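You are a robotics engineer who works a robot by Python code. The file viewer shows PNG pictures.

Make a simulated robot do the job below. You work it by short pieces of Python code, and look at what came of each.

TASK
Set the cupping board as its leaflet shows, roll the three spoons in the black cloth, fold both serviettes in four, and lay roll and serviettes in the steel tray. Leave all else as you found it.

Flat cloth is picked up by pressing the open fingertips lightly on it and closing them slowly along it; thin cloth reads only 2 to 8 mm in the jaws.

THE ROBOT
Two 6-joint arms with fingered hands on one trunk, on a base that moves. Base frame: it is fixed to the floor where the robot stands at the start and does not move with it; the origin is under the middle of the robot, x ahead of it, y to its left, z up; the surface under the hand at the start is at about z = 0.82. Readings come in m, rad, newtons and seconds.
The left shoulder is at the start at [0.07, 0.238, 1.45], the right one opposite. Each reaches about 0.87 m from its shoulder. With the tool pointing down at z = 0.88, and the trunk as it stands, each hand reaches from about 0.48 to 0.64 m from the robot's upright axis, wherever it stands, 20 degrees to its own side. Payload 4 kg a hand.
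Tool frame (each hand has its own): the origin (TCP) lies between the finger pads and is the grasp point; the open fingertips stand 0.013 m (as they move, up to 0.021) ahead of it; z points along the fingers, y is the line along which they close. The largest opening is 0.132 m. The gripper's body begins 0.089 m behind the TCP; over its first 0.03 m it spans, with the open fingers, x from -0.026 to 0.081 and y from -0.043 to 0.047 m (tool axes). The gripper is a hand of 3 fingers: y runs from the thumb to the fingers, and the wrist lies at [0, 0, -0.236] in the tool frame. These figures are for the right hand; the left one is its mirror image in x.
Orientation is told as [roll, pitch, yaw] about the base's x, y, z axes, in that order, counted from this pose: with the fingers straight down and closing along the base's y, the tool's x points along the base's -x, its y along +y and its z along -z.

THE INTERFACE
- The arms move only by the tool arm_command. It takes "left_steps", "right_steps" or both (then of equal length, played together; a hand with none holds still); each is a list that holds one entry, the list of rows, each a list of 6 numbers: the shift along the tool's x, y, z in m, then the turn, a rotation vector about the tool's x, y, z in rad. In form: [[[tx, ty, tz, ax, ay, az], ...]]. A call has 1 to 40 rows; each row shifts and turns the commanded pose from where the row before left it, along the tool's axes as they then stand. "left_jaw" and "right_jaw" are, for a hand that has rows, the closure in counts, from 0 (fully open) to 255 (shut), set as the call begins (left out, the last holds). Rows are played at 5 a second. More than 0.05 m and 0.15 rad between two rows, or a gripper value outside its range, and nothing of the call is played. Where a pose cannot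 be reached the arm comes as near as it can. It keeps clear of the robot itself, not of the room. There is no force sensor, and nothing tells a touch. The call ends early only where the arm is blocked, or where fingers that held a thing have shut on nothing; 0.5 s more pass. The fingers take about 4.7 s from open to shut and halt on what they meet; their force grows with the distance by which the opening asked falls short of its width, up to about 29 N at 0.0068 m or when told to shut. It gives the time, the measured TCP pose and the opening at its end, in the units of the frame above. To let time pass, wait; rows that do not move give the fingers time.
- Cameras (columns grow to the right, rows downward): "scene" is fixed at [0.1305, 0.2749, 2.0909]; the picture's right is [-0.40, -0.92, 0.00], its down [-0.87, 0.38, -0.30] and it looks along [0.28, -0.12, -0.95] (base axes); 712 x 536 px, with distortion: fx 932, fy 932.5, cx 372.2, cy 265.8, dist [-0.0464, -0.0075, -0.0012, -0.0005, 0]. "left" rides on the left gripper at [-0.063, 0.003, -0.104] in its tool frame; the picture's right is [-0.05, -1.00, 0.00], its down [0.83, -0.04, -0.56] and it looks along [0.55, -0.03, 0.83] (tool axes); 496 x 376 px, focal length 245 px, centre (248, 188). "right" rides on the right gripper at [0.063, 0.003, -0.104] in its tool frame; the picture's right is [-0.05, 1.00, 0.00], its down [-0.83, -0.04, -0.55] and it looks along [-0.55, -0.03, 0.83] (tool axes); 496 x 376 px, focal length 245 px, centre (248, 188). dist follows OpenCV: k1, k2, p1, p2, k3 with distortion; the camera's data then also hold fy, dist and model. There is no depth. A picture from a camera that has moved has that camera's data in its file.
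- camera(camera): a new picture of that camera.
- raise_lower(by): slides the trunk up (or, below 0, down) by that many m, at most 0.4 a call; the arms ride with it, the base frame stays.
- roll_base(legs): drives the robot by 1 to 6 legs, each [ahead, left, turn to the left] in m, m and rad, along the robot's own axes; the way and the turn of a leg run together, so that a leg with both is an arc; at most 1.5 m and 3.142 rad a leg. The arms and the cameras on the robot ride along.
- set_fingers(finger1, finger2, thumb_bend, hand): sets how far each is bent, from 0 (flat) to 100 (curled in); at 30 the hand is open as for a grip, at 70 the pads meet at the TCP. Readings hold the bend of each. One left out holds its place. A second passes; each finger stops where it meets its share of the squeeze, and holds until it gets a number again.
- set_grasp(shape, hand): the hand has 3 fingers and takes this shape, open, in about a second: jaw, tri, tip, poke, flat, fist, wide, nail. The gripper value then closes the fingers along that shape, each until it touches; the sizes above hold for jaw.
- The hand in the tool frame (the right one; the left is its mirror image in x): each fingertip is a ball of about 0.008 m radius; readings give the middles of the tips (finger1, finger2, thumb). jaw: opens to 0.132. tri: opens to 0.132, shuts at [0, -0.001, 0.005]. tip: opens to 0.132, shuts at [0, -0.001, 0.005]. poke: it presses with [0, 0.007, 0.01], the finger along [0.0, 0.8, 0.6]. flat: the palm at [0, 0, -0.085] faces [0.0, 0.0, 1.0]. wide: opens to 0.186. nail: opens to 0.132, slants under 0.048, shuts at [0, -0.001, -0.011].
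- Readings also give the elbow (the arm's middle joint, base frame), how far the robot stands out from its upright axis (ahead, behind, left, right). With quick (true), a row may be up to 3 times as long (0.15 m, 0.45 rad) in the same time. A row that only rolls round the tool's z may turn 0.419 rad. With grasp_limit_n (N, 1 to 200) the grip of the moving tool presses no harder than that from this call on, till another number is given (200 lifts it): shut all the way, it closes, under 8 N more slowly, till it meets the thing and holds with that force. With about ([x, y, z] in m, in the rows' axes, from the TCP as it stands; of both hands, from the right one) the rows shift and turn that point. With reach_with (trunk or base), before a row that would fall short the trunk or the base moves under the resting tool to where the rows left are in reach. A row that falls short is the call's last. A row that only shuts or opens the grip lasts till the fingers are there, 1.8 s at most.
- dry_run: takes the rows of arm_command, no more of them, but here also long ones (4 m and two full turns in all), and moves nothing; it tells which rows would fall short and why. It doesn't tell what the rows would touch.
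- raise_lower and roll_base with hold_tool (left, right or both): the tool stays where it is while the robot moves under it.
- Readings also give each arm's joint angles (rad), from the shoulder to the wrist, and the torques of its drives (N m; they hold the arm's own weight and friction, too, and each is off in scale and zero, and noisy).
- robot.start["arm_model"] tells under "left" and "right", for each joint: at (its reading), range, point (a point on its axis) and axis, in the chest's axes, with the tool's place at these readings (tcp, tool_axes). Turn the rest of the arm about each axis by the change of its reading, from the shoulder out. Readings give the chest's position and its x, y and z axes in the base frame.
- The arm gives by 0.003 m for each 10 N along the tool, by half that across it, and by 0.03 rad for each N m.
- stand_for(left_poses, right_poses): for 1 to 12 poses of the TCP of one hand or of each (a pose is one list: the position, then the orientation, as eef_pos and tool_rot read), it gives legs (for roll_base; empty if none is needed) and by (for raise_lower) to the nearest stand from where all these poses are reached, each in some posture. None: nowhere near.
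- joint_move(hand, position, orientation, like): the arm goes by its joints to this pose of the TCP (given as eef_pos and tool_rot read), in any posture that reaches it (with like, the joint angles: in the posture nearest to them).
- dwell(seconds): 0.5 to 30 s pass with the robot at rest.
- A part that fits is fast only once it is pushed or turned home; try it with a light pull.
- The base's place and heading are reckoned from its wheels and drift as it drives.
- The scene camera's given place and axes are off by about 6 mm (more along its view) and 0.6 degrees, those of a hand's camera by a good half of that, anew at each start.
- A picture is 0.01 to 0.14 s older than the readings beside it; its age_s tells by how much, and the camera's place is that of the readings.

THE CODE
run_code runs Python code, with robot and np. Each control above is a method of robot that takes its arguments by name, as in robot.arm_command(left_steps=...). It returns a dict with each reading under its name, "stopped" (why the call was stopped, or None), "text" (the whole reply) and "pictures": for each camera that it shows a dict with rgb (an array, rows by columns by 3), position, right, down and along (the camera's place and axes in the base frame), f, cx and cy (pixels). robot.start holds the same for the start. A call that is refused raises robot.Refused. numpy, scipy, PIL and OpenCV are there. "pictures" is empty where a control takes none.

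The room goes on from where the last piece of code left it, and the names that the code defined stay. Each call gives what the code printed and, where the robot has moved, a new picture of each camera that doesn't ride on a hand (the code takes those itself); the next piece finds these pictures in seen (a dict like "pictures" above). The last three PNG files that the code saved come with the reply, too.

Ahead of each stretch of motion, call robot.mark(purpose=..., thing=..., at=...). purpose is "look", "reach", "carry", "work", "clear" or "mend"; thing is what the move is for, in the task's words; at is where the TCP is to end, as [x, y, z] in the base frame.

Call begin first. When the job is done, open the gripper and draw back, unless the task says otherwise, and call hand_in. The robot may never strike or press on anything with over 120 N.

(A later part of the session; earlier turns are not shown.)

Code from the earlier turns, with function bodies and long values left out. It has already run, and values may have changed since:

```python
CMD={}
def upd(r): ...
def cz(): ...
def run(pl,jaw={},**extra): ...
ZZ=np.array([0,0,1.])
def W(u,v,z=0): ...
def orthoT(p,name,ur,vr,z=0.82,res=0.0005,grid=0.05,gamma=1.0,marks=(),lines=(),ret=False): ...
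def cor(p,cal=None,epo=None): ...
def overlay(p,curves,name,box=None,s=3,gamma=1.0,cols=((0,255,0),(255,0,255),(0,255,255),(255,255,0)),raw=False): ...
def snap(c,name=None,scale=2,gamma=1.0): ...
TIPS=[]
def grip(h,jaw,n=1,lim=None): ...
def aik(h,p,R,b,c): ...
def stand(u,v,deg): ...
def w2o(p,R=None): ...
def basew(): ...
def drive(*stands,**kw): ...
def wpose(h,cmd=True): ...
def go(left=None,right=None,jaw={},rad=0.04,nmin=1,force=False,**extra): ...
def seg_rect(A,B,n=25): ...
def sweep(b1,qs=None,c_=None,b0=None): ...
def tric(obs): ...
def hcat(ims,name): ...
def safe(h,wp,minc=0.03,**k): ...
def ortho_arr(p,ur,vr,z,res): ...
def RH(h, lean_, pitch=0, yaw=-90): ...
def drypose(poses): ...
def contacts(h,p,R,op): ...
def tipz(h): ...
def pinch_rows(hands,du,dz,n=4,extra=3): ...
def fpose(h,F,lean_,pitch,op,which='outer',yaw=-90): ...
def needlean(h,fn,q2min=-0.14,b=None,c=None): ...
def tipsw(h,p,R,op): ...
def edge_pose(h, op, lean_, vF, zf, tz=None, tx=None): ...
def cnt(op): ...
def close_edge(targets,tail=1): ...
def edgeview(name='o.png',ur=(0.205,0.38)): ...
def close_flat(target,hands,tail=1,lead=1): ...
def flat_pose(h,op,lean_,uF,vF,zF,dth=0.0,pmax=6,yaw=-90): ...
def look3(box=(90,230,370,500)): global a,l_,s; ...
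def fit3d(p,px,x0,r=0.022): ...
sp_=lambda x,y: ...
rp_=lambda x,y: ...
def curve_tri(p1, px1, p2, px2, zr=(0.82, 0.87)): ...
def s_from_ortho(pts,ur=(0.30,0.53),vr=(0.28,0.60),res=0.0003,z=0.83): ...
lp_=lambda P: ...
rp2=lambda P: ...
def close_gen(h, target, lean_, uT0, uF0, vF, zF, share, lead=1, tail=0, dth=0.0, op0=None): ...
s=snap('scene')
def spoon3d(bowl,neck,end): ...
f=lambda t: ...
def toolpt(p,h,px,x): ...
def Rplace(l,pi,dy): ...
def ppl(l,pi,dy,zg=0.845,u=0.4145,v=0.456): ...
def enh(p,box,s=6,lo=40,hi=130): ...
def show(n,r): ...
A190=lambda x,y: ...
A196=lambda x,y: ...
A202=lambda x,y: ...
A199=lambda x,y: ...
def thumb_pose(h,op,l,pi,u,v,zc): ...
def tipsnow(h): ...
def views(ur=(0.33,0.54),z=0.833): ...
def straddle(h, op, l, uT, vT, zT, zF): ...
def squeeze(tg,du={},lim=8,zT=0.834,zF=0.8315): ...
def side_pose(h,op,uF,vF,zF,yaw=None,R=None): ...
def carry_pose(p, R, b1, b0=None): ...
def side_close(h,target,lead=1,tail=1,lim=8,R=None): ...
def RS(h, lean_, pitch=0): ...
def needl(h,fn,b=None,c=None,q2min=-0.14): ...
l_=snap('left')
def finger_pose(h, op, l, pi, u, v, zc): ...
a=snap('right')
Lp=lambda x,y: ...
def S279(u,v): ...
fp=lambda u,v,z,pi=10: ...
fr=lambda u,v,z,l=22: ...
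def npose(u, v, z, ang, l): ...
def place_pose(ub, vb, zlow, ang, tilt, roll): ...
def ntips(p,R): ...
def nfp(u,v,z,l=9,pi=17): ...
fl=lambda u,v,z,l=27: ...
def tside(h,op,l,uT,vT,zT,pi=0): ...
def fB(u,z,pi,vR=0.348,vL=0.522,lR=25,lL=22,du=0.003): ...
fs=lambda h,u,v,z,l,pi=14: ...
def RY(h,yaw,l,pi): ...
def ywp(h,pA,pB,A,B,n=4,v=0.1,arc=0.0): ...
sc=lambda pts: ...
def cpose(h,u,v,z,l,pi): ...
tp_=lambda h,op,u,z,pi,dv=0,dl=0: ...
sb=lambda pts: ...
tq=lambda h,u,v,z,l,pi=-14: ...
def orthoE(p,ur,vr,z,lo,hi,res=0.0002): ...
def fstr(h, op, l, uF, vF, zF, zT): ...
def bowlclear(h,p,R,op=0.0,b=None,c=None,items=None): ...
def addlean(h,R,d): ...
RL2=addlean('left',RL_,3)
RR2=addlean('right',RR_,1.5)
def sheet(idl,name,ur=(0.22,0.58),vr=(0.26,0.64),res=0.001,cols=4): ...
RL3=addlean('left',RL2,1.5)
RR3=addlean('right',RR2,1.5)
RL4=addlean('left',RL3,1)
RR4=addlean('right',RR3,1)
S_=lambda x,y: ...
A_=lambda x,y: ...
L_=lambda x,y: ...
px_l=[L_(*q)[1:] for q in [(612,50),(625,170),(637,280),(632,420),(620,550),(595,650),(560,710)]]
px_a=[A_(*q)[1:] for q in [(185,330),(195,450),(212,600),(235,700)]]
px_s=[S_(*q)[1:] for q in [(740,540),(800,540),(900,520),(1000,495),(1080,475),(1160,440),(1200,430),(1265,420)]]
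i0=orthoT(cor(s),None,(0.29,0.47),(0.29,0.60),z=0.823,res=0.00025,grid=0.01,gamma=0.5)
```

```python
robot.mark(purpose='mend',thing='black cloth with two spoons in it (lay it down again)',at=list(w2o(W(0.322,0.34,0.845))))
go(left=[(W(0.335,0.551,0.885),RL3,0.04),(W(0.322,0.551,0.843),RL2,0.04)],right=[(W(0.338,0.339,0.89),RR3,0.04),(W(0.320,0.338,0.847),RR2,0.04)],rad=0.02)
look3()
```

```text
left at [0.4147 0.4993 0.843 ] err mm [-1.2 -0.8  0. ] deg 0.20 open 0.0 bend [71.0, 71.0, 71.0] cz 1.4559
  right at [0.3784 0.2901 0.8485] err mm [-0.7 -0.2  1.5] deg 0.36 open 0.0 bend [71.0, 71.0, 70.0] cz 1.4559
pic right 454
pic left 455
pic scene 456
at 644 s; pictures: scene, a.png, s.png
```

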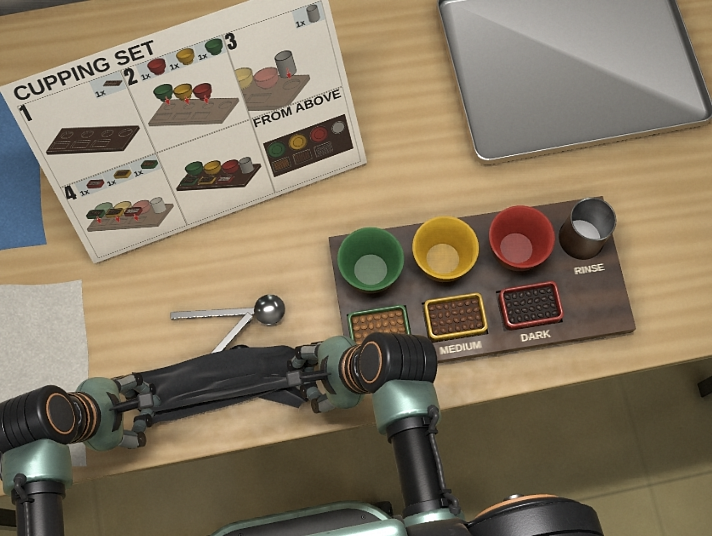

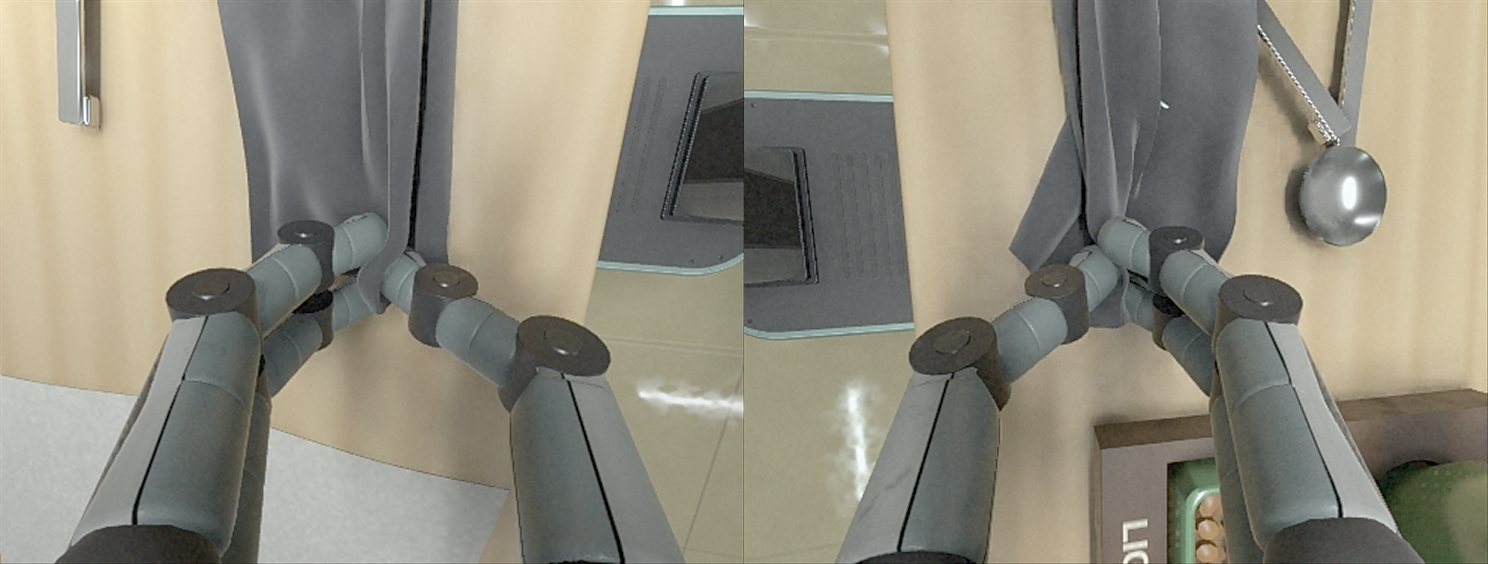

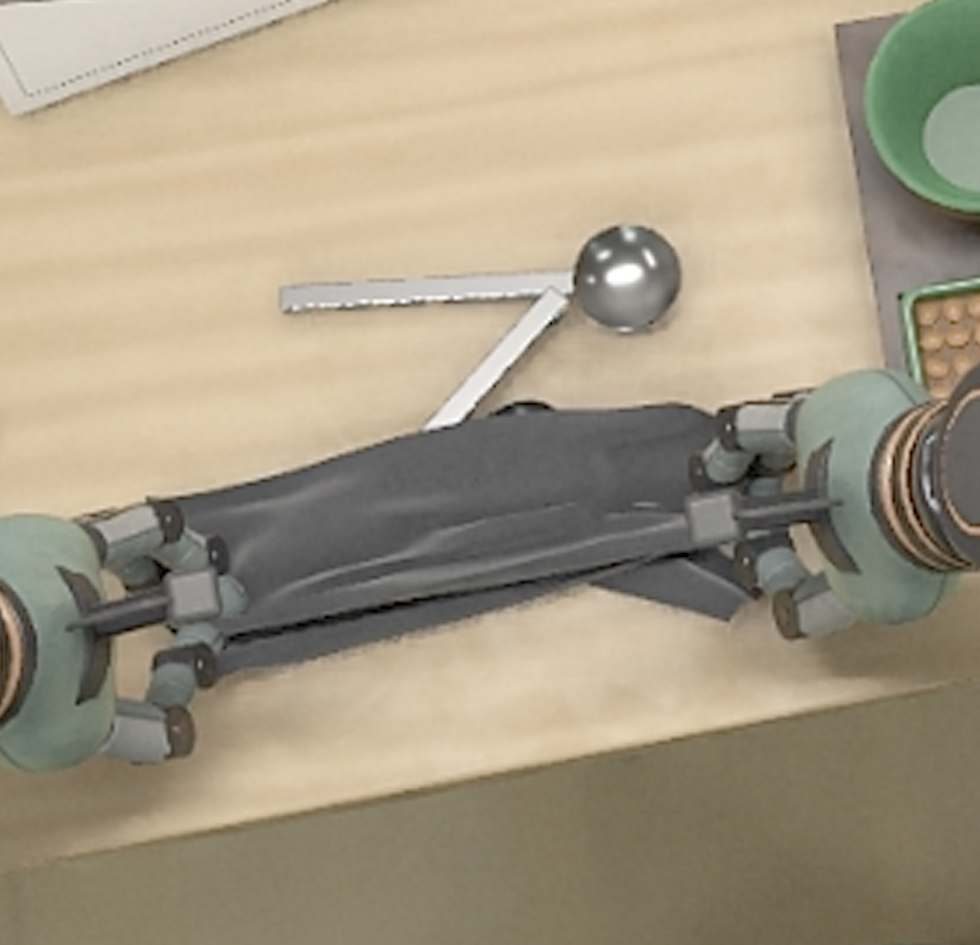

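```python
robot.mark(purpose='clear',thing='black cloth',at=list(w2o(W(0.36,0.30,0.95))))
pl={}
for h in ('left','right'):
    p,R=wpose(h); pl[h]=[w2o(p+ZZ*0.0008*k,R) for k in range(1,6)]
run(pl,{'left':cnt(0.04),'right':cnt(0.04)})
go(left=[(W(0.322,0.556,0.885),RL3,0.08),(W(0.35,0.61,0.95),RH('left',8,0),0.15)],right=[(W(0.320,0.334,0.89),RR3,0.08),(W(0.36,0.30,0.96),RH('right',22,0),0.15)])
look3()
```

```text
left at [0.4148 0.4995 0.8463] err mm [-1.1 -0.6 -0.7] deg 0.21 open 0.0405 bend [58.0, 58.0, 58.0] cz 1.4559
  right at [0.3785 0.2906 0.8521] err mm [-0.6  0.3  1.1] deg 0.29 open 0.0418 bend [58.0, 58.0, 57.0] cz 1.4559
  left at [0.4515 0.5531 0.9491] err mm [-1.7 -0.7 -0.9] deg 0.45 open 0.0405 bend [58.0, 58.0, 58.0] cz 1.4559
  right at [0.411  0.2454 0.9615] err mm [-1.3 -0.9  1.5] deg 0.20 open 0.0418 bend [58.0, 58.0, 57.0] cz 1.4559
pic right 457
pic left 458
pic scene 459
at 649 s; pictures: scene, a.png, s.png
```

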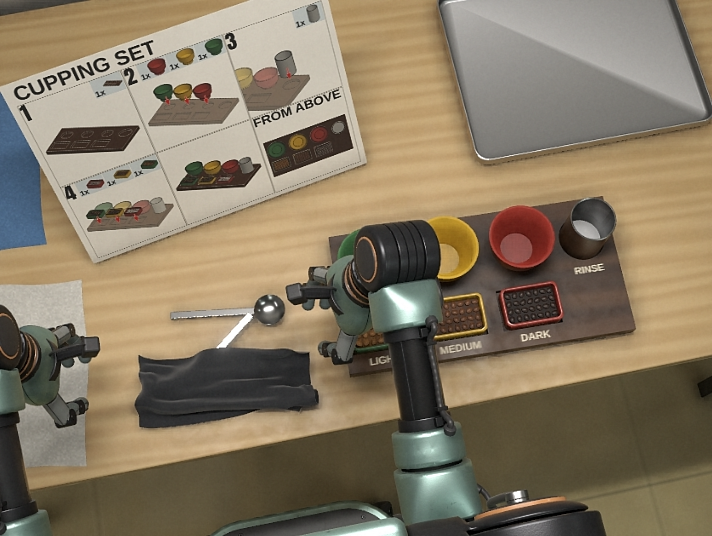

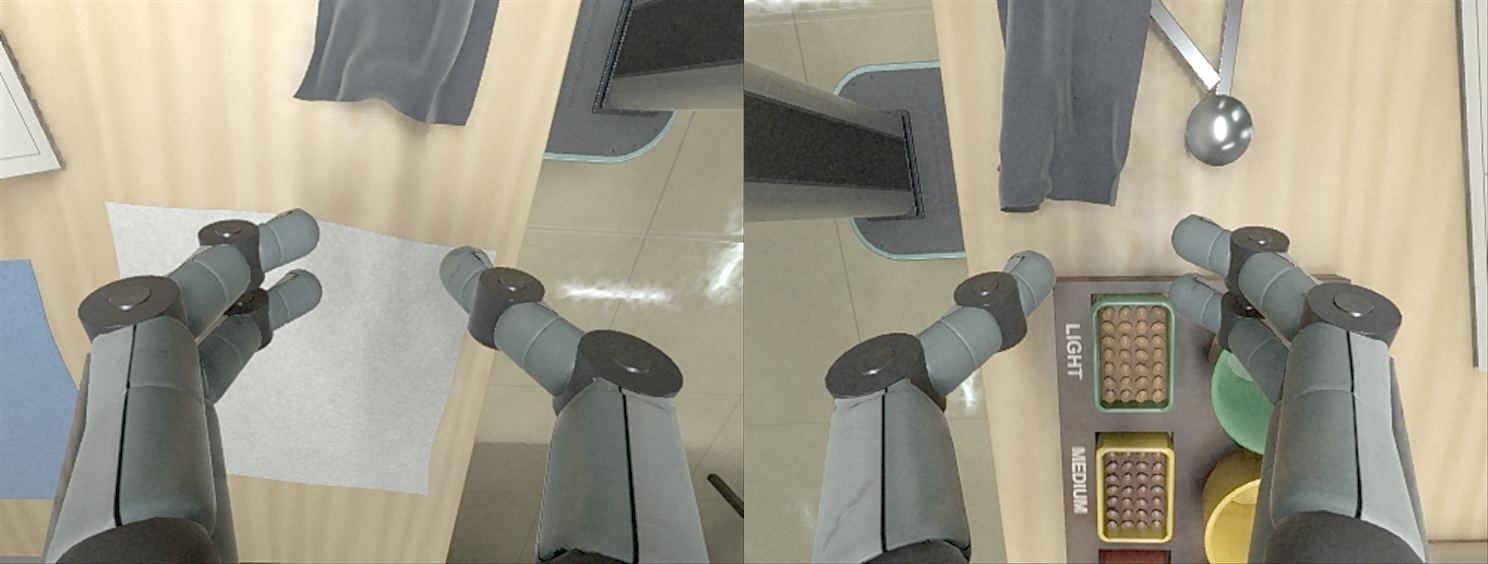

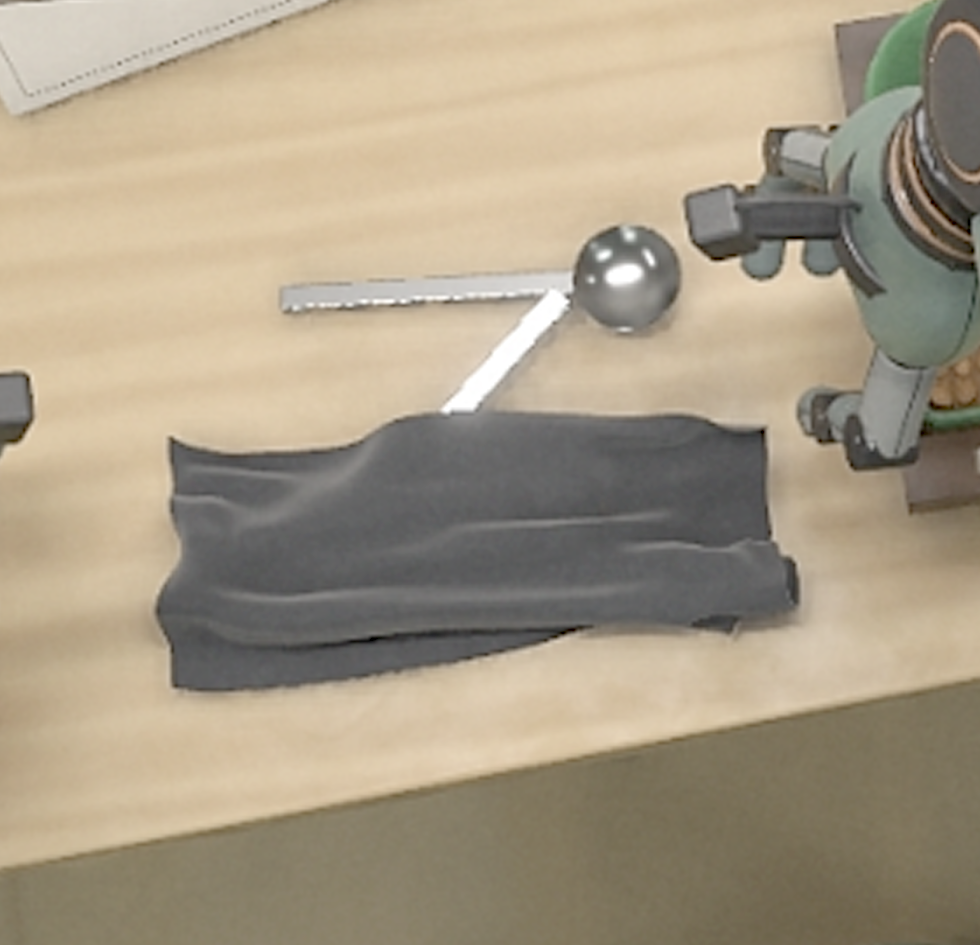

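```python
orthoT(cor(s),'s.png',(0.25,0.47),(0.29,0.60),z=0.825,res=0.00025,grid=0.01,gamma=0.5)
i1=orthoE(l_,(0.26,0.42),(0.46,0.58),0.825,40,130); i2=orthoE(a,(0.26,0.42),(0.30,0.46),0.825,40,130); hcat([i1,i2],'a.png')
```

```text
at 649 s; pictures: s.png, a.png
```

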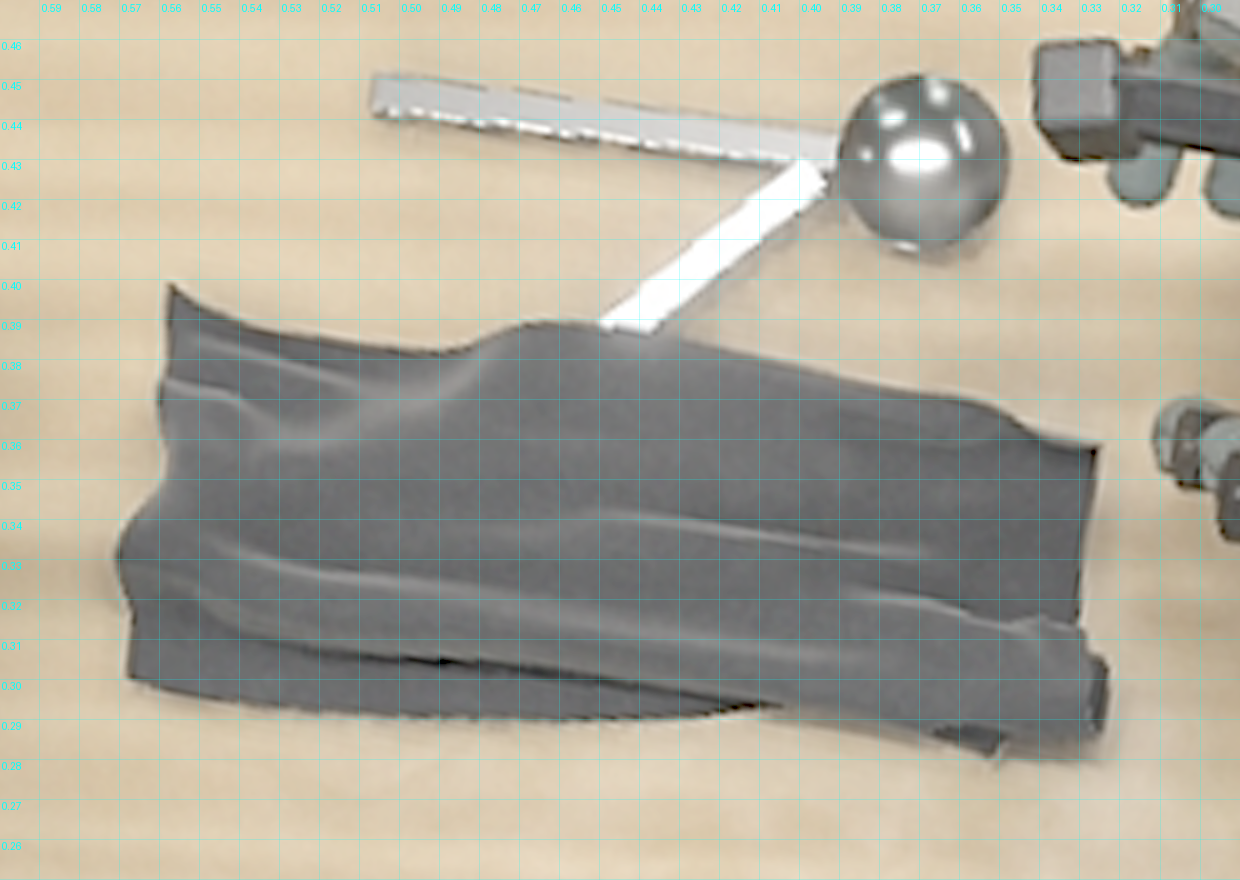

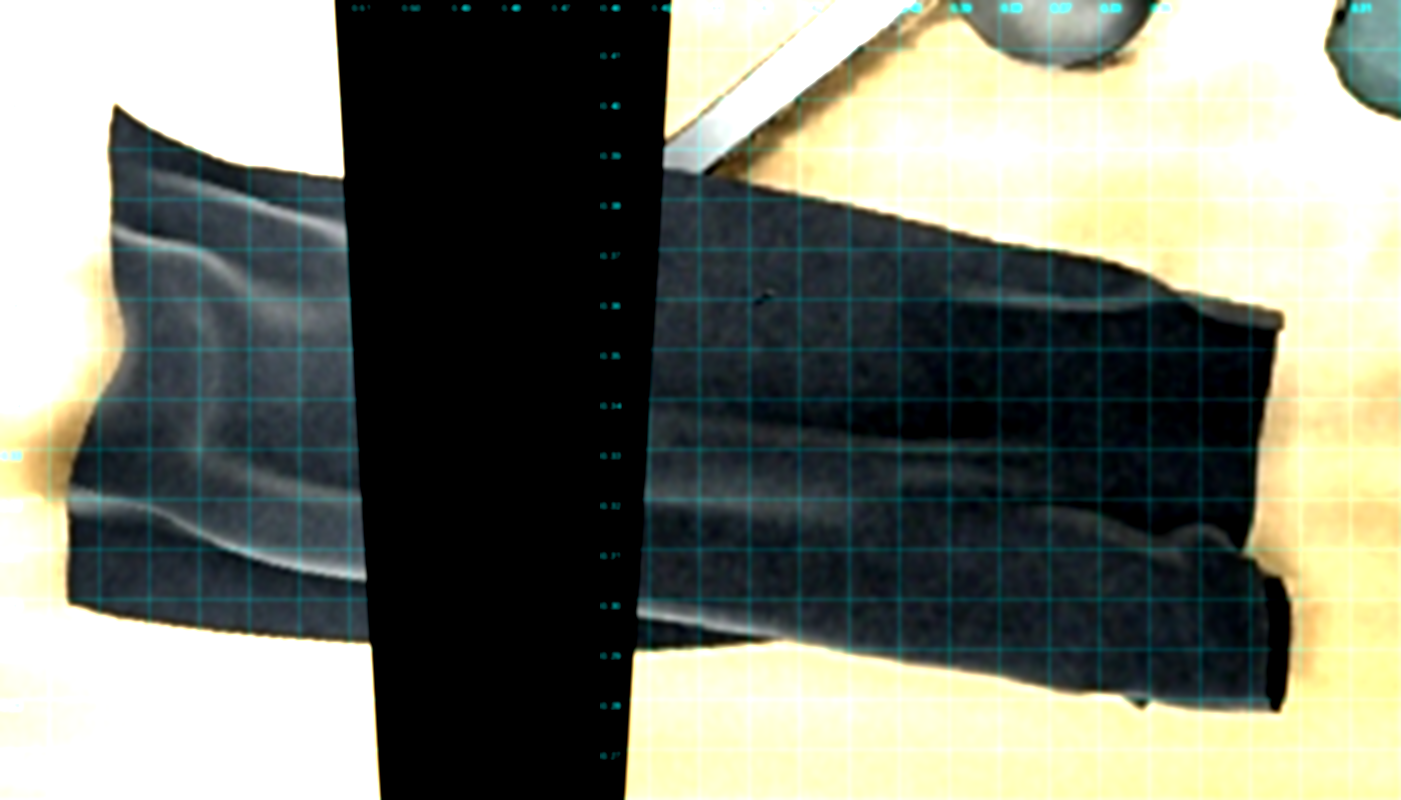

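```python
import linecache
codes={int(k[4:]):''.join(v[2]) for k,v in linecache.cache.items() if k.startswith('code') and k[4:].isdigit() and len(v)>2}
for k in list(range(250,270)):
    if 'mark' in codes.get(k,''): print('-----',k); print(codes[k][:900])
print([t for t in TIPS if t[1]=='nail'][:6])
```

```text
----- 251
p,R=fp(0.348,0.544,0.84)
robot.mark(purpose="mend",thing="black cloth, near flap",at=[float(x) for x in w2o(p,R)[0]])
r=go(left=[(p,R,0.04)])
print(tipsnow('left'))
look3((90,230,370,500))
----- 254
op=0.07
fr=lambda u,v,z,l=22:finger_pose('right',op,l,8,u,v,z)
print(needl('right',lambda l:fr(0.353,0.407,0.8315,l)))
wp=[(*fr(0.354,0.405,0.866),0.05),(*fr(0.353,0.407,0.8315),0.04)]
print([np.round([*uv(t),t[2]],3) for t in tipsw('right',*wp[-1][:2],op)])
safe('right',wp,op=op)
robot.mark(purpose="mend",thing="spoon 1",at=[float(x) for x in w2o(wp[-1][0])])
r=go(right=wp,jaw={'right':cnt(op)},rad=0.015,nmin=10)
print(tipsnow('right'))
look3((90,230,370,500))
----- 255
robot.mark(purpose="mend",thing="spoon 1",at=[float(x) for x in w2o(fr(0.374,0.352,0.8315)[0])])
r=go(right=[(*fr(0.365,0.375,0.8315),0.035)])
print(tipsnow('right'))
look3((90,230,370,500))
----- 259
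robot.mark(purpose="reach",thing="spoon 1",at=[float(x) for x in w2o(npose(0.393,0.353,0.830,17.3,3)[0])])
ph,Rh=npose(0.393,0.352,0.885,17.3,4)
wp=[(*fr(0.377,0.337,0.853),0.06),(ph,Rh,0.12)]
safe('right',wp)
r=go(right=wp,rad=0.015)
r=upd(robot.set_grasp(shape='nail',hand='right')); CMD.pop('right',None)
look3((90,230,370,500))
orthoT(cor(a),'s.png',(0.31,0.47),(0.28,0.46),z=0.83,res=0.00016,grid=0.01,gamma=0.5)
----- 263
robot.mark(purpose="carry",thing="spoon 1",at=[float(x) for x in w2o(npose(0.4,0.39,0.84,10,12)[0])])
seq=[w2o(*npose(u,0.3522,z,an,3.5)) for u,z,an in ((0.392,0.8315,13),(0.391,0.833,13.5),(0.3885,0.8345,14.5),(0.387,0.837,15),(0.387,0.841,15),(0.387,0.846,15),(0.388,0.851,14))]
r=run({'right':seq})
print(tipsnow('right'))
look3((90,230,370,500))
orthoT(cor(s),'s.png',(0.30,0.54),(0.29,0.60),z=0.83,res=0.00025,grid=0.01,gamma=0.5)
----- 268
pP,RP=place_pose(0.396,0.352,0.8255,-5.5,5.5,17)
p1,R1=place_pose(0.395,0.345,0.842,-3,5.5,15)
wp=[(p1,R1,0.05),(pP,RP,0.025)]
safe('right',wp,op=0.03)
robot.mark(purpose="carry",thing="spoon 1",at=[float(x) for x in w2o(pP)])
r=go(right=wp,rad=0.01)
print(tipsnow('right'))
look3((90,230,370,500))
orthoT(cor(s),'s.png',(0.30,0.54),(0.29,0.60),z=0.835,res=0.00025,grid=0.01,gamma=0.5)
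----- 269
robot.mark(purpose="clear",thing="spoon 1",at=[float(x) for x in w2o(pP+0.03*ZZ)])
seq=[w2o(pP-RP[:,1]*d+ZZ*z,RP) for d,z in ((0.001,0),(0.002,0),(0.003,0.0003),(0.003,0.0006),(0.003,0.001),(0.003,0.003),(0.003,0.008),(0.003,0.016),(0.003,0.026))]
r=run({'right':seq},{'right':220})
print(tipsnow('right'))
look3((90,230,370,500))
orthoT(cor(s),'s.png',(0.30,0.54),(0.29,0.60),z=0.832,res=0.00025,grid=0.01,gamma=0.5)
[('right', 'nail', 255, 0.009, [74.0, 74.0, 90.0], [[0.0121, 0.0098, -0.0126], [-0.0123, 0.0105, -0.0123], [0.0001, -0.0142, -0.0125]]), ('right', 'nail', 205, 0.024, [68.0, 67.0, 51.0], [[0.0118, 0.0214, -0.0108], [-0.0116, 0.0208, -0.0106], [0.0001, -0.0221, -0.0119]]), ('right', 'nail', 255, 0.0075, [74.0, 74.0, 89.0], [[0.0122, 0.0097, -0.012], [-0.0122, 0.01, -0.0118], [0.0, -0.0128, -0.0124]]), ('right', 'nail', 255, 0.0079, [74.0, 73.0, 89.0], [[0.0122, 0.0106, -0.0123], [-0.0117, 0.0101, -0.0115], [-0.0001, -0.0132, -0.0134]]), ('right', 'nail', 210, 0.0231, [69.0, 68.0, 52.0], [[0.0118, 0.0196, -0.0107], [-0.012, 0.0205, -0.0113], [0.0001, -0.0207, -0.012]]), ('right', 'nail', 255, 0.0068, [73.0, 74.0, 57.0], [[0.0116, 0.0109, -0.0116], [-0.0118, 0.0098, -0.0107], [0.0002, -0.0126, -0.0118]])]
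at 649 s; pictures: none, as the robot has not moved
```

```python
robot.mark(purpose='mend',thing='spoon 1 (slid out of the roll)',at=[float(x) for x in w2o(npose(0.4395,0.452,0.8265,-7,0)[0])])
bL=stand(-0.04,0.635,0)
print(aik('right',*npose(0.4395,0.452,0.8265,-7,0),bL,cz()).round(2), aik('right',*npose(0.4395,0.452,0.90,-7,0),bL,cz()).round(2), aik('right',*npose(0.50,0.47,0.84,0,0),bL,cz()).round(2))
sweep(bL)
```

```text
[ 0.26 -0.11  0.    1.07 -0.11 -1.33  0.18] [ 0.2  -0.13  0.    1.38 -0.13 -1.58  0.15] [ 0.51 -0.13  0.    0.73 -0.12 -1.25  0.1 ]
base [-0.039  0.425] col 0.340 | l tcp [0.35 0.61] z 0.95 leaf (0.142, 'f1') wall 0.57 | r tcp [0.36 0.3 ] z 0.96 leaf (0.188, 'f1') wall 0.56
base [-0.039  0.46 ] col 0.340 | l tcp [0.35 0.64] z 0.95 leaf (0.145, 'f1') wall 0.57 | r tcp [0.36 0.33] z 0.96 leaf (0.183, 'f1') wall 0.56
base [-0.04   0.495] col 0.340 | l tcp [0.35 0.68] z 0.95 leaf (0.156, 'f1') wall 0.57 | r tcp [0.36 0.37] z 0.96 leaf (0.177, 'f1') wall 0.56
base [-0.04  0.53] col 0.341 | l tcp [0.35 0.71] z 0.95 leaf (0.171, 'f1') wall 0.57 | r tcp [0.36 0.4 ] z 0.96 leaf (0.171, 'f1') wall 0.56
base [-0.04   0.565] col 0.341 | l tcp [0.35 0.75] z 0.95 leaf (0.191, 'f1') wall 0.57 | r tcp [0.36 0.44] z 0.96 leaf (0.166, 'f1') wall 0.56
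base [-0.04  0.6 ] col 0.341 | l tcp [0.35 0.78] z 0.95 leaf (0.215, 'f1') wall 0.57 | r tcp [0.36 0.47] z 0.96 leaf (0.16, 'f1') wall 0.56
base [-0.04   0.635] col 0.341 | l tcp [0.35 0.82] z 0.95 leaf (0.241, 'f1') wall 0.57 | r tcp [0.36 0.51] z 0.96 leaf (0.154, 'f1') wall 0.56
at 649 s; pictures: none, as the robot has not moved
```

```python
bL=stand(0.02,0.635,0)
for P_ in ((0.4395,0.452,0.8265,-7,0),(0.4395,0.452,0.90,-7,3),(0.53,0.385,0.8265,0,0),(0.40,0.425,0.83,38,0),(0.36,0.45,0.8265,0,0)):
    print(P_,aik('right',*npose(*P_),bL,cz()).round(2))
drive(bL)
r=upd(robot.set_grasp(shape='nail',hand='right')); CMD.pop('right',None)
wp=[(*npose(0.4395,0.452,0.885,-7,2),0.05)]
safe('right',wp)
go(right=wp,jaw={'right':211},nmin=18,grasp_limit_n=8)
look3(); print(tipsnow('right'))
orthoT(cor(a),'s.png',(0.33,0.49),(0.33,0.58),z=0.828,res=0.0002,grid=0.01,gamma=0.5)
```

```text
(0.4395, 0.452, 0.8265, -7, 0) [ 0.05 -0.13  0.    1.33 -0.13 -1.38  0.15]
(0.4395, 0.452, 0.9, -7, 3) [ 0.   -0.13  0.    1.62 -0.08 -1.62  0.12]
(0.53, 0.385, 0.8265, 0, 0) [ 0.37  0.02  0.    0.91  0.02 -1.28 -0.01]
(0.4, 0.425, 0.83, 38, 0) [-0.09 -0.07  0.    1.49 -0.08 -1.41 -0.66]
(0.36, 0.45, 0.8265, 0, 0) [-0.2  -0.15  0.    1.58 -0.15 -1.38 -0.  ]
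legs [[ 0.059  0.21  -0.002]] stopped None now [0.0196 0.6374] deg 0.5 ep 26 t 651.2
right rows 11 margin 0.06 leaflet (0.052, 'f1', [0.44, 0.452])
  right at [0.5163 0.3831 0.8739] err mm [ 0.6 -0.5 -0.1] deg 0.27 open 0.0233 bend [69.0, 69.0, 52.0] cz 1.4559
pic right 460
pic left 461
pic scene 462
[(np.float64(0.46), np.float64(0.4609), np.float64(0.8856)), (np.float64(0.4571), np.float64(0.4377), np.float64(0.8848)), (np.float64(0.4194), np.float64(0.4542), np.float64(0.8857))]
at 656 s; pictures: scene, a.png, s.png
```

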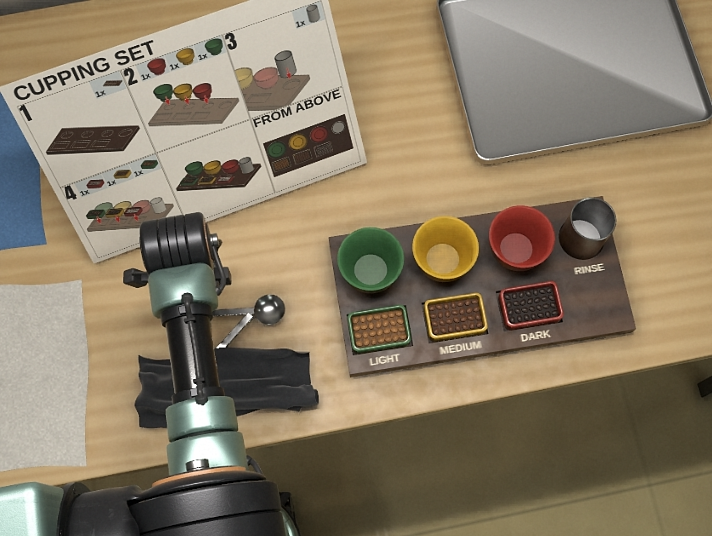

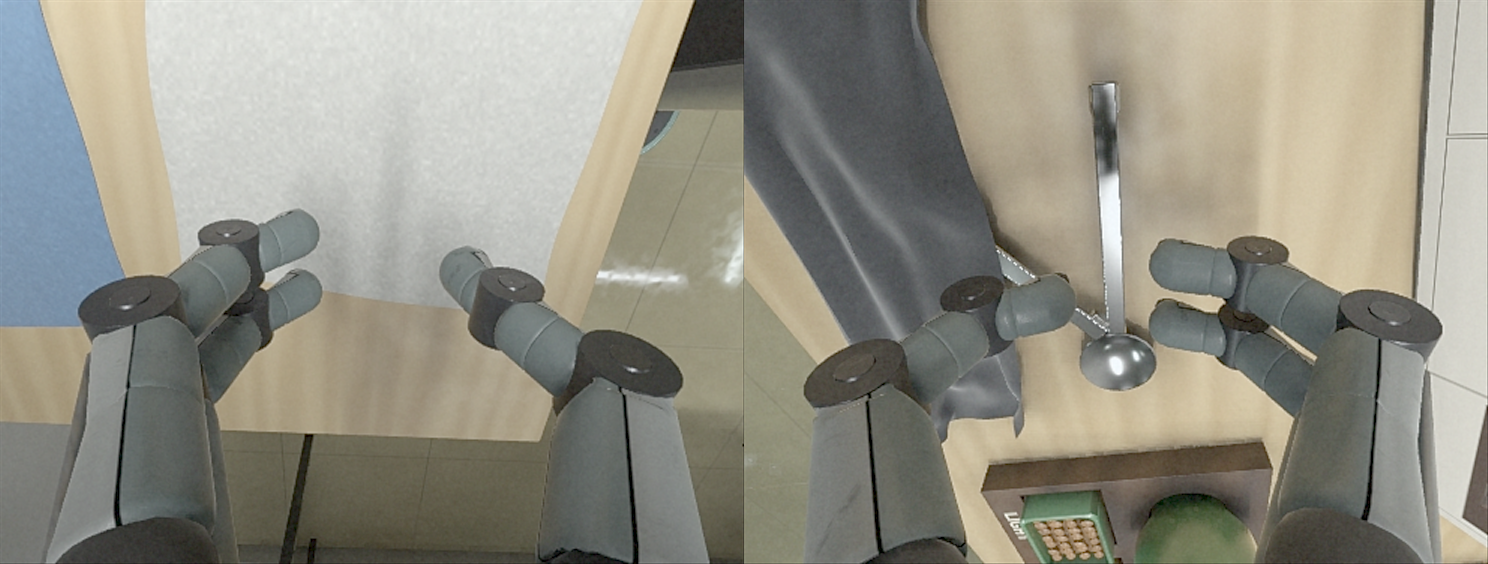

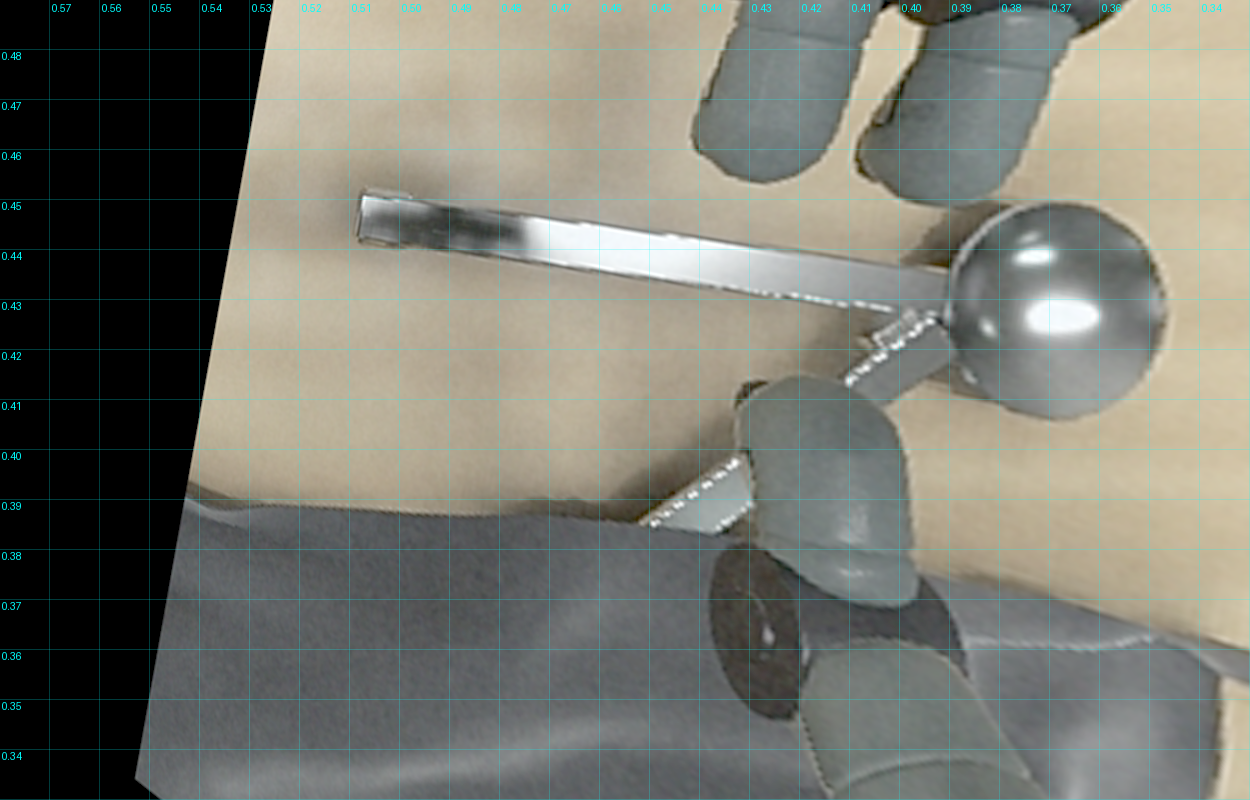

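```python
gS=(0.4402,0.464)
wp=[(*npose(*gS,0.84,-7,1),0.07),(*npose(*gS,0.8268,-7,0.5),0.025)]
go(right=wp,rad=0.005)
grip('right',255,1,lim=5)
a=snap('right'); overlay(a,[],'a.png',s=2,gamma=0.6)
wp=[(*npose(0.445,0.463,0.831,-7,0.5),0.03),(*npose(0.495,0.44,0.831,-3,0.5),0.08),(*npose(0.526,0.407,0.831,0,0.5),0.08),(*npose(0.527,0.406,0.8275,0,0.5),0.03)]
try: safe('right',wp,op=0.02,rad=0.01,minc=-0.03)
except Exception as e: print(e)
print(aik('right',*wp[-1][:2],basew(),cz()))
def hand_pts(h,p,R,op,shape='jaw'):
    sx=1 if h=='right' else -1; w=op/2+0.008; out=[]
    for x,sg in ((0.012,1),(-0.012,1),(0,-1)):
        if shape=='nail': ch=[(w+0.001,-0.011),(w+0.025,-0.02),(max(0.055,w+0.04),-0.05),(0.035,-0.09)]
        else: ch=[(w,0.005),(w+0.018,-0.014),(0.047+0.3*op/2,-0.045),(0.033,-0.09)]
        for (y0,z0),(y1,z1) in zip(ch[:-1],ch[1:]):
            for t in np.linspace(0,1,4): out.append(p+R@np.array([sx*x,sg*(y0+(y1-y0)*t),z0+(z1-z0)*t]))
    return np.array(out)
def leafd(P): return min(seg_rect(x,x+1e-6) for x in P)
print('finger-leaflet',leafd(hand_pts('right',*wp[-1][:2],0.024,'nail'))-0.011)
```

```text
right at [0.5189 0.395  0.8167] err mm [ 0.6 -0.1  0.9] deg 0.41 open 0.0233 bend [69.0, 69.0, 52.0] cz 1.456
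 grip right t 659.4 open 0.0075 bend [74.0, 74.0, 57.0] tips [[0.0117, 0.0094, -0.0111], [-0.0118, 0.0101, -0.01], [-0.0003, -0.0128, -0.0128]] None
pic right 463
right rows 8 margin 0.04 leaflet (-0.011, 'f1', [0.527, 0.406])
[ 0.3539 -0.0013  0.      0.942   0.008  -1.2984  0.0057]
finger-leaflet 0.001879056139984939
at 660 s; pictures: scene, a.png
```

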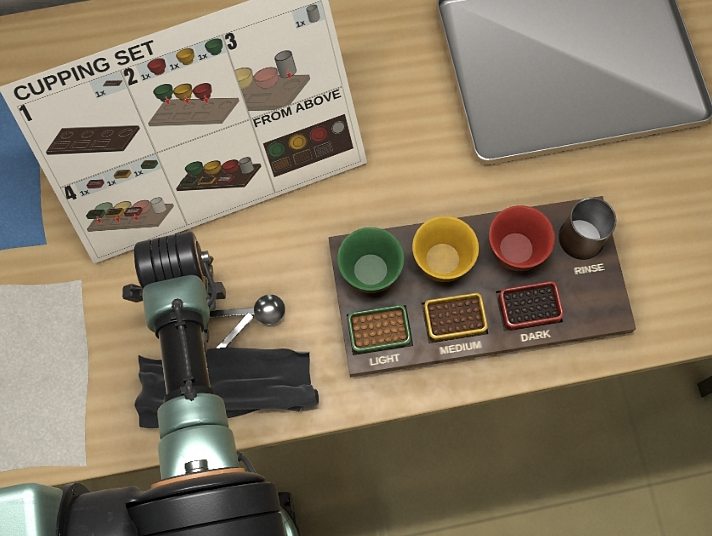

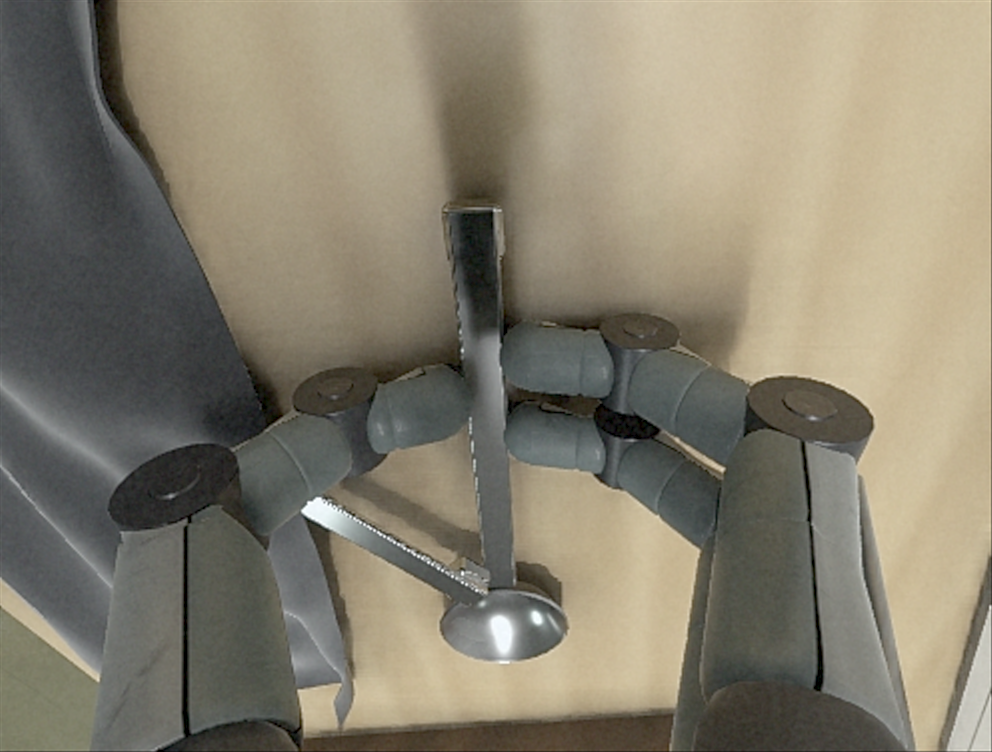

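```python
wp=[(*npose(0.445,0.463,0.830,-7,0.5),0.03),(*npose(0.495,0.435,0.8305,3,0.5),0.08),(*npose(0.516,0.394,0.830,8,0.5),0.08),(*npose(0.5165,0.393,0.8278,8,0.5),0.03)]
print([round(leafd(hand_pts('right',*w[:2],0.024,'nail'))-0.011,3) for w in wp])
robot.mark(purpose='mend',thing='spoon 1 (set aside)',at=[float(x) for x in w2o(wp[-1][0])])
go(right=wp,rad=0.012)
a=snap('right'); s=snap('scene'); overlay(a,[],'a.png',s=2,gamma=0.6); overlay(s,[],'s.png',box=(90,200,370,450),s=3.5,gamma=0.6)
```

```text
[np.float64(0.065), np.float64(0.026), np.float64(0.015), np.float64(0.014)]
  right at [0.5826 0.3113 0.8172] err mm [ 0.7 -1.3  0.4] deg 0.34 open 0.0064 bend [73.0, 74.0, 57.0] cz 1.4559
pic right 464
pic scene 465
at 662 s; pictures: scene, a.png, s.png
```

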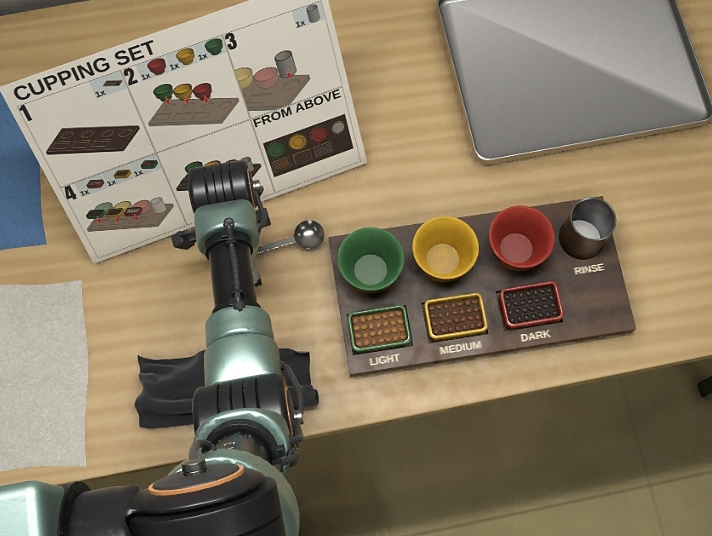

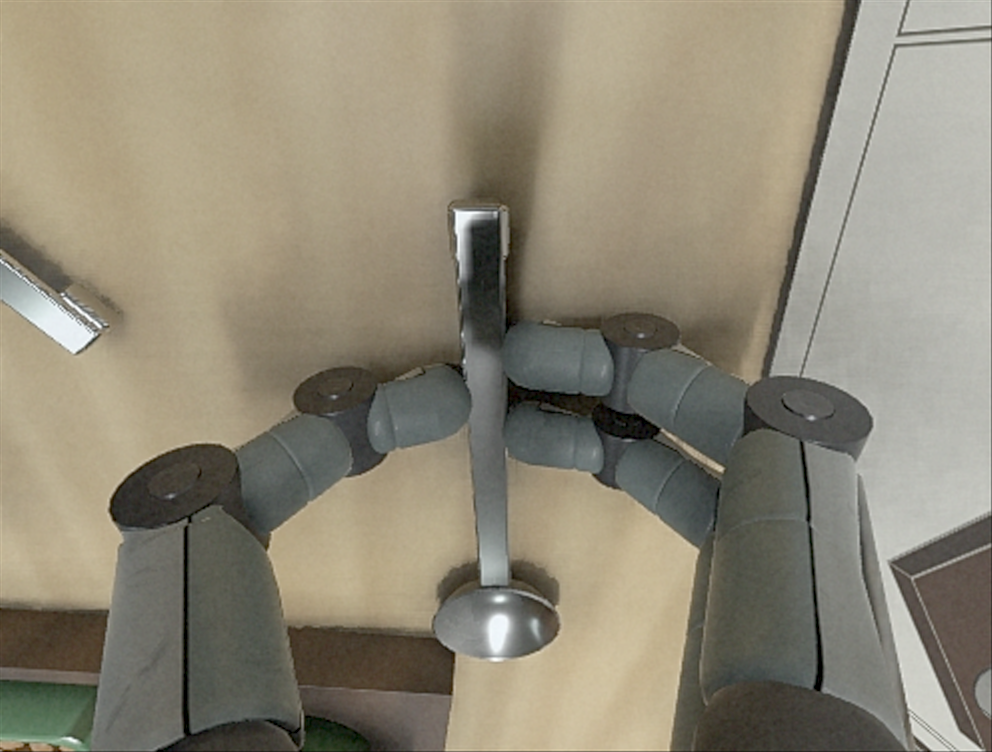

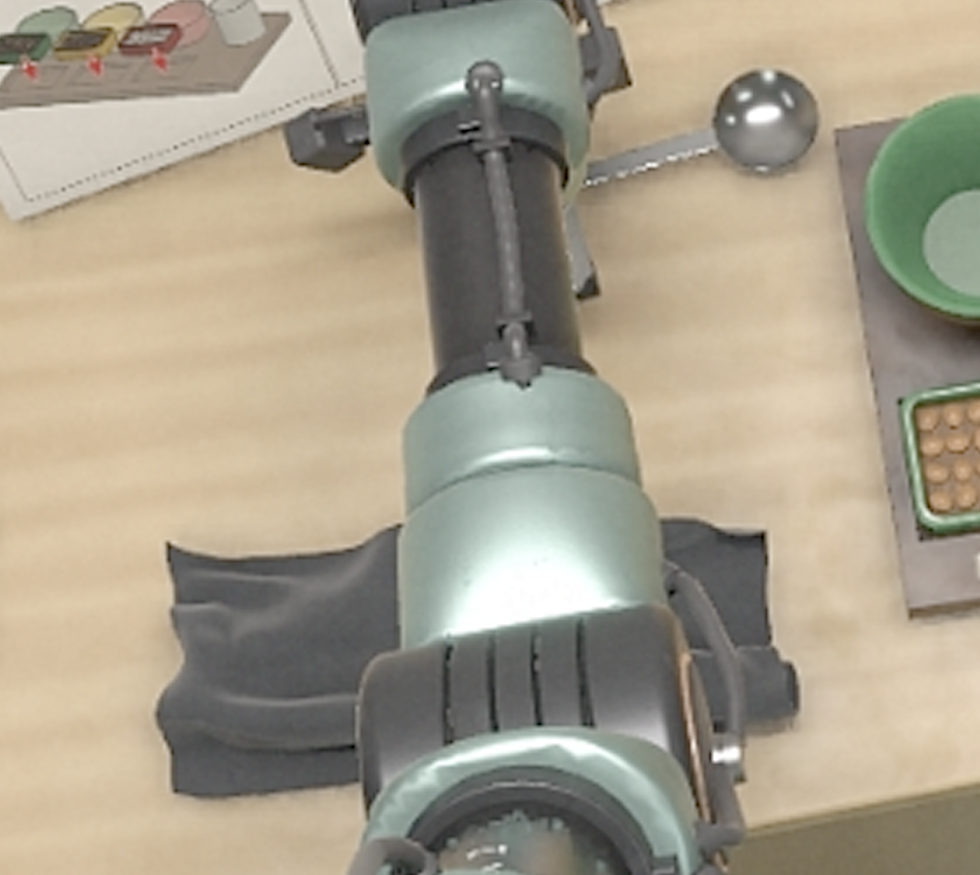

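```python
grip('right',211,1,lim=8)
robot.mark(purpose='mend',thing='spoon 3 (half out of the cloth)',at=[float(x) for x in w2o(npose(0.412,0.416,0.829,40,0)[0])])
wp=[(*npose(0.515,0.393,0.848,8,0.5),0.06),(*npose(0.413,0.415,0.872,40,1),0.12)]
go(right=wp,rad=0.012)
a2=a; a=snap('right'); s=snap('scene'); overlay(a,[],'a.png',s=2,gamma=0.6)
orthoT(cor(a),'s.png',(0.33,0.47),(0.35,0.53),z=0.829,res=0.00016,grid=0.01,gamma=0.5)
```

```text
grip right t 663.1 open 0.0213 bend [68.0, 69.0, 52.0] tips [[0.0121, 0.0191, -0.0107], [-0.0119, 0.0193, -0.011], [-0.0007, -0.0205, -0.012]] None
  right at [0.4839 0.3507 0.8612] err mm [ 0.6 -0.6  0.2] deg 0.14 open 0.022 bend [68.0, 69.0, 52.0] cz 1.4559
pic right 466
pic scene 467
at 665 s; pictures: scene, a.png, s.png
```

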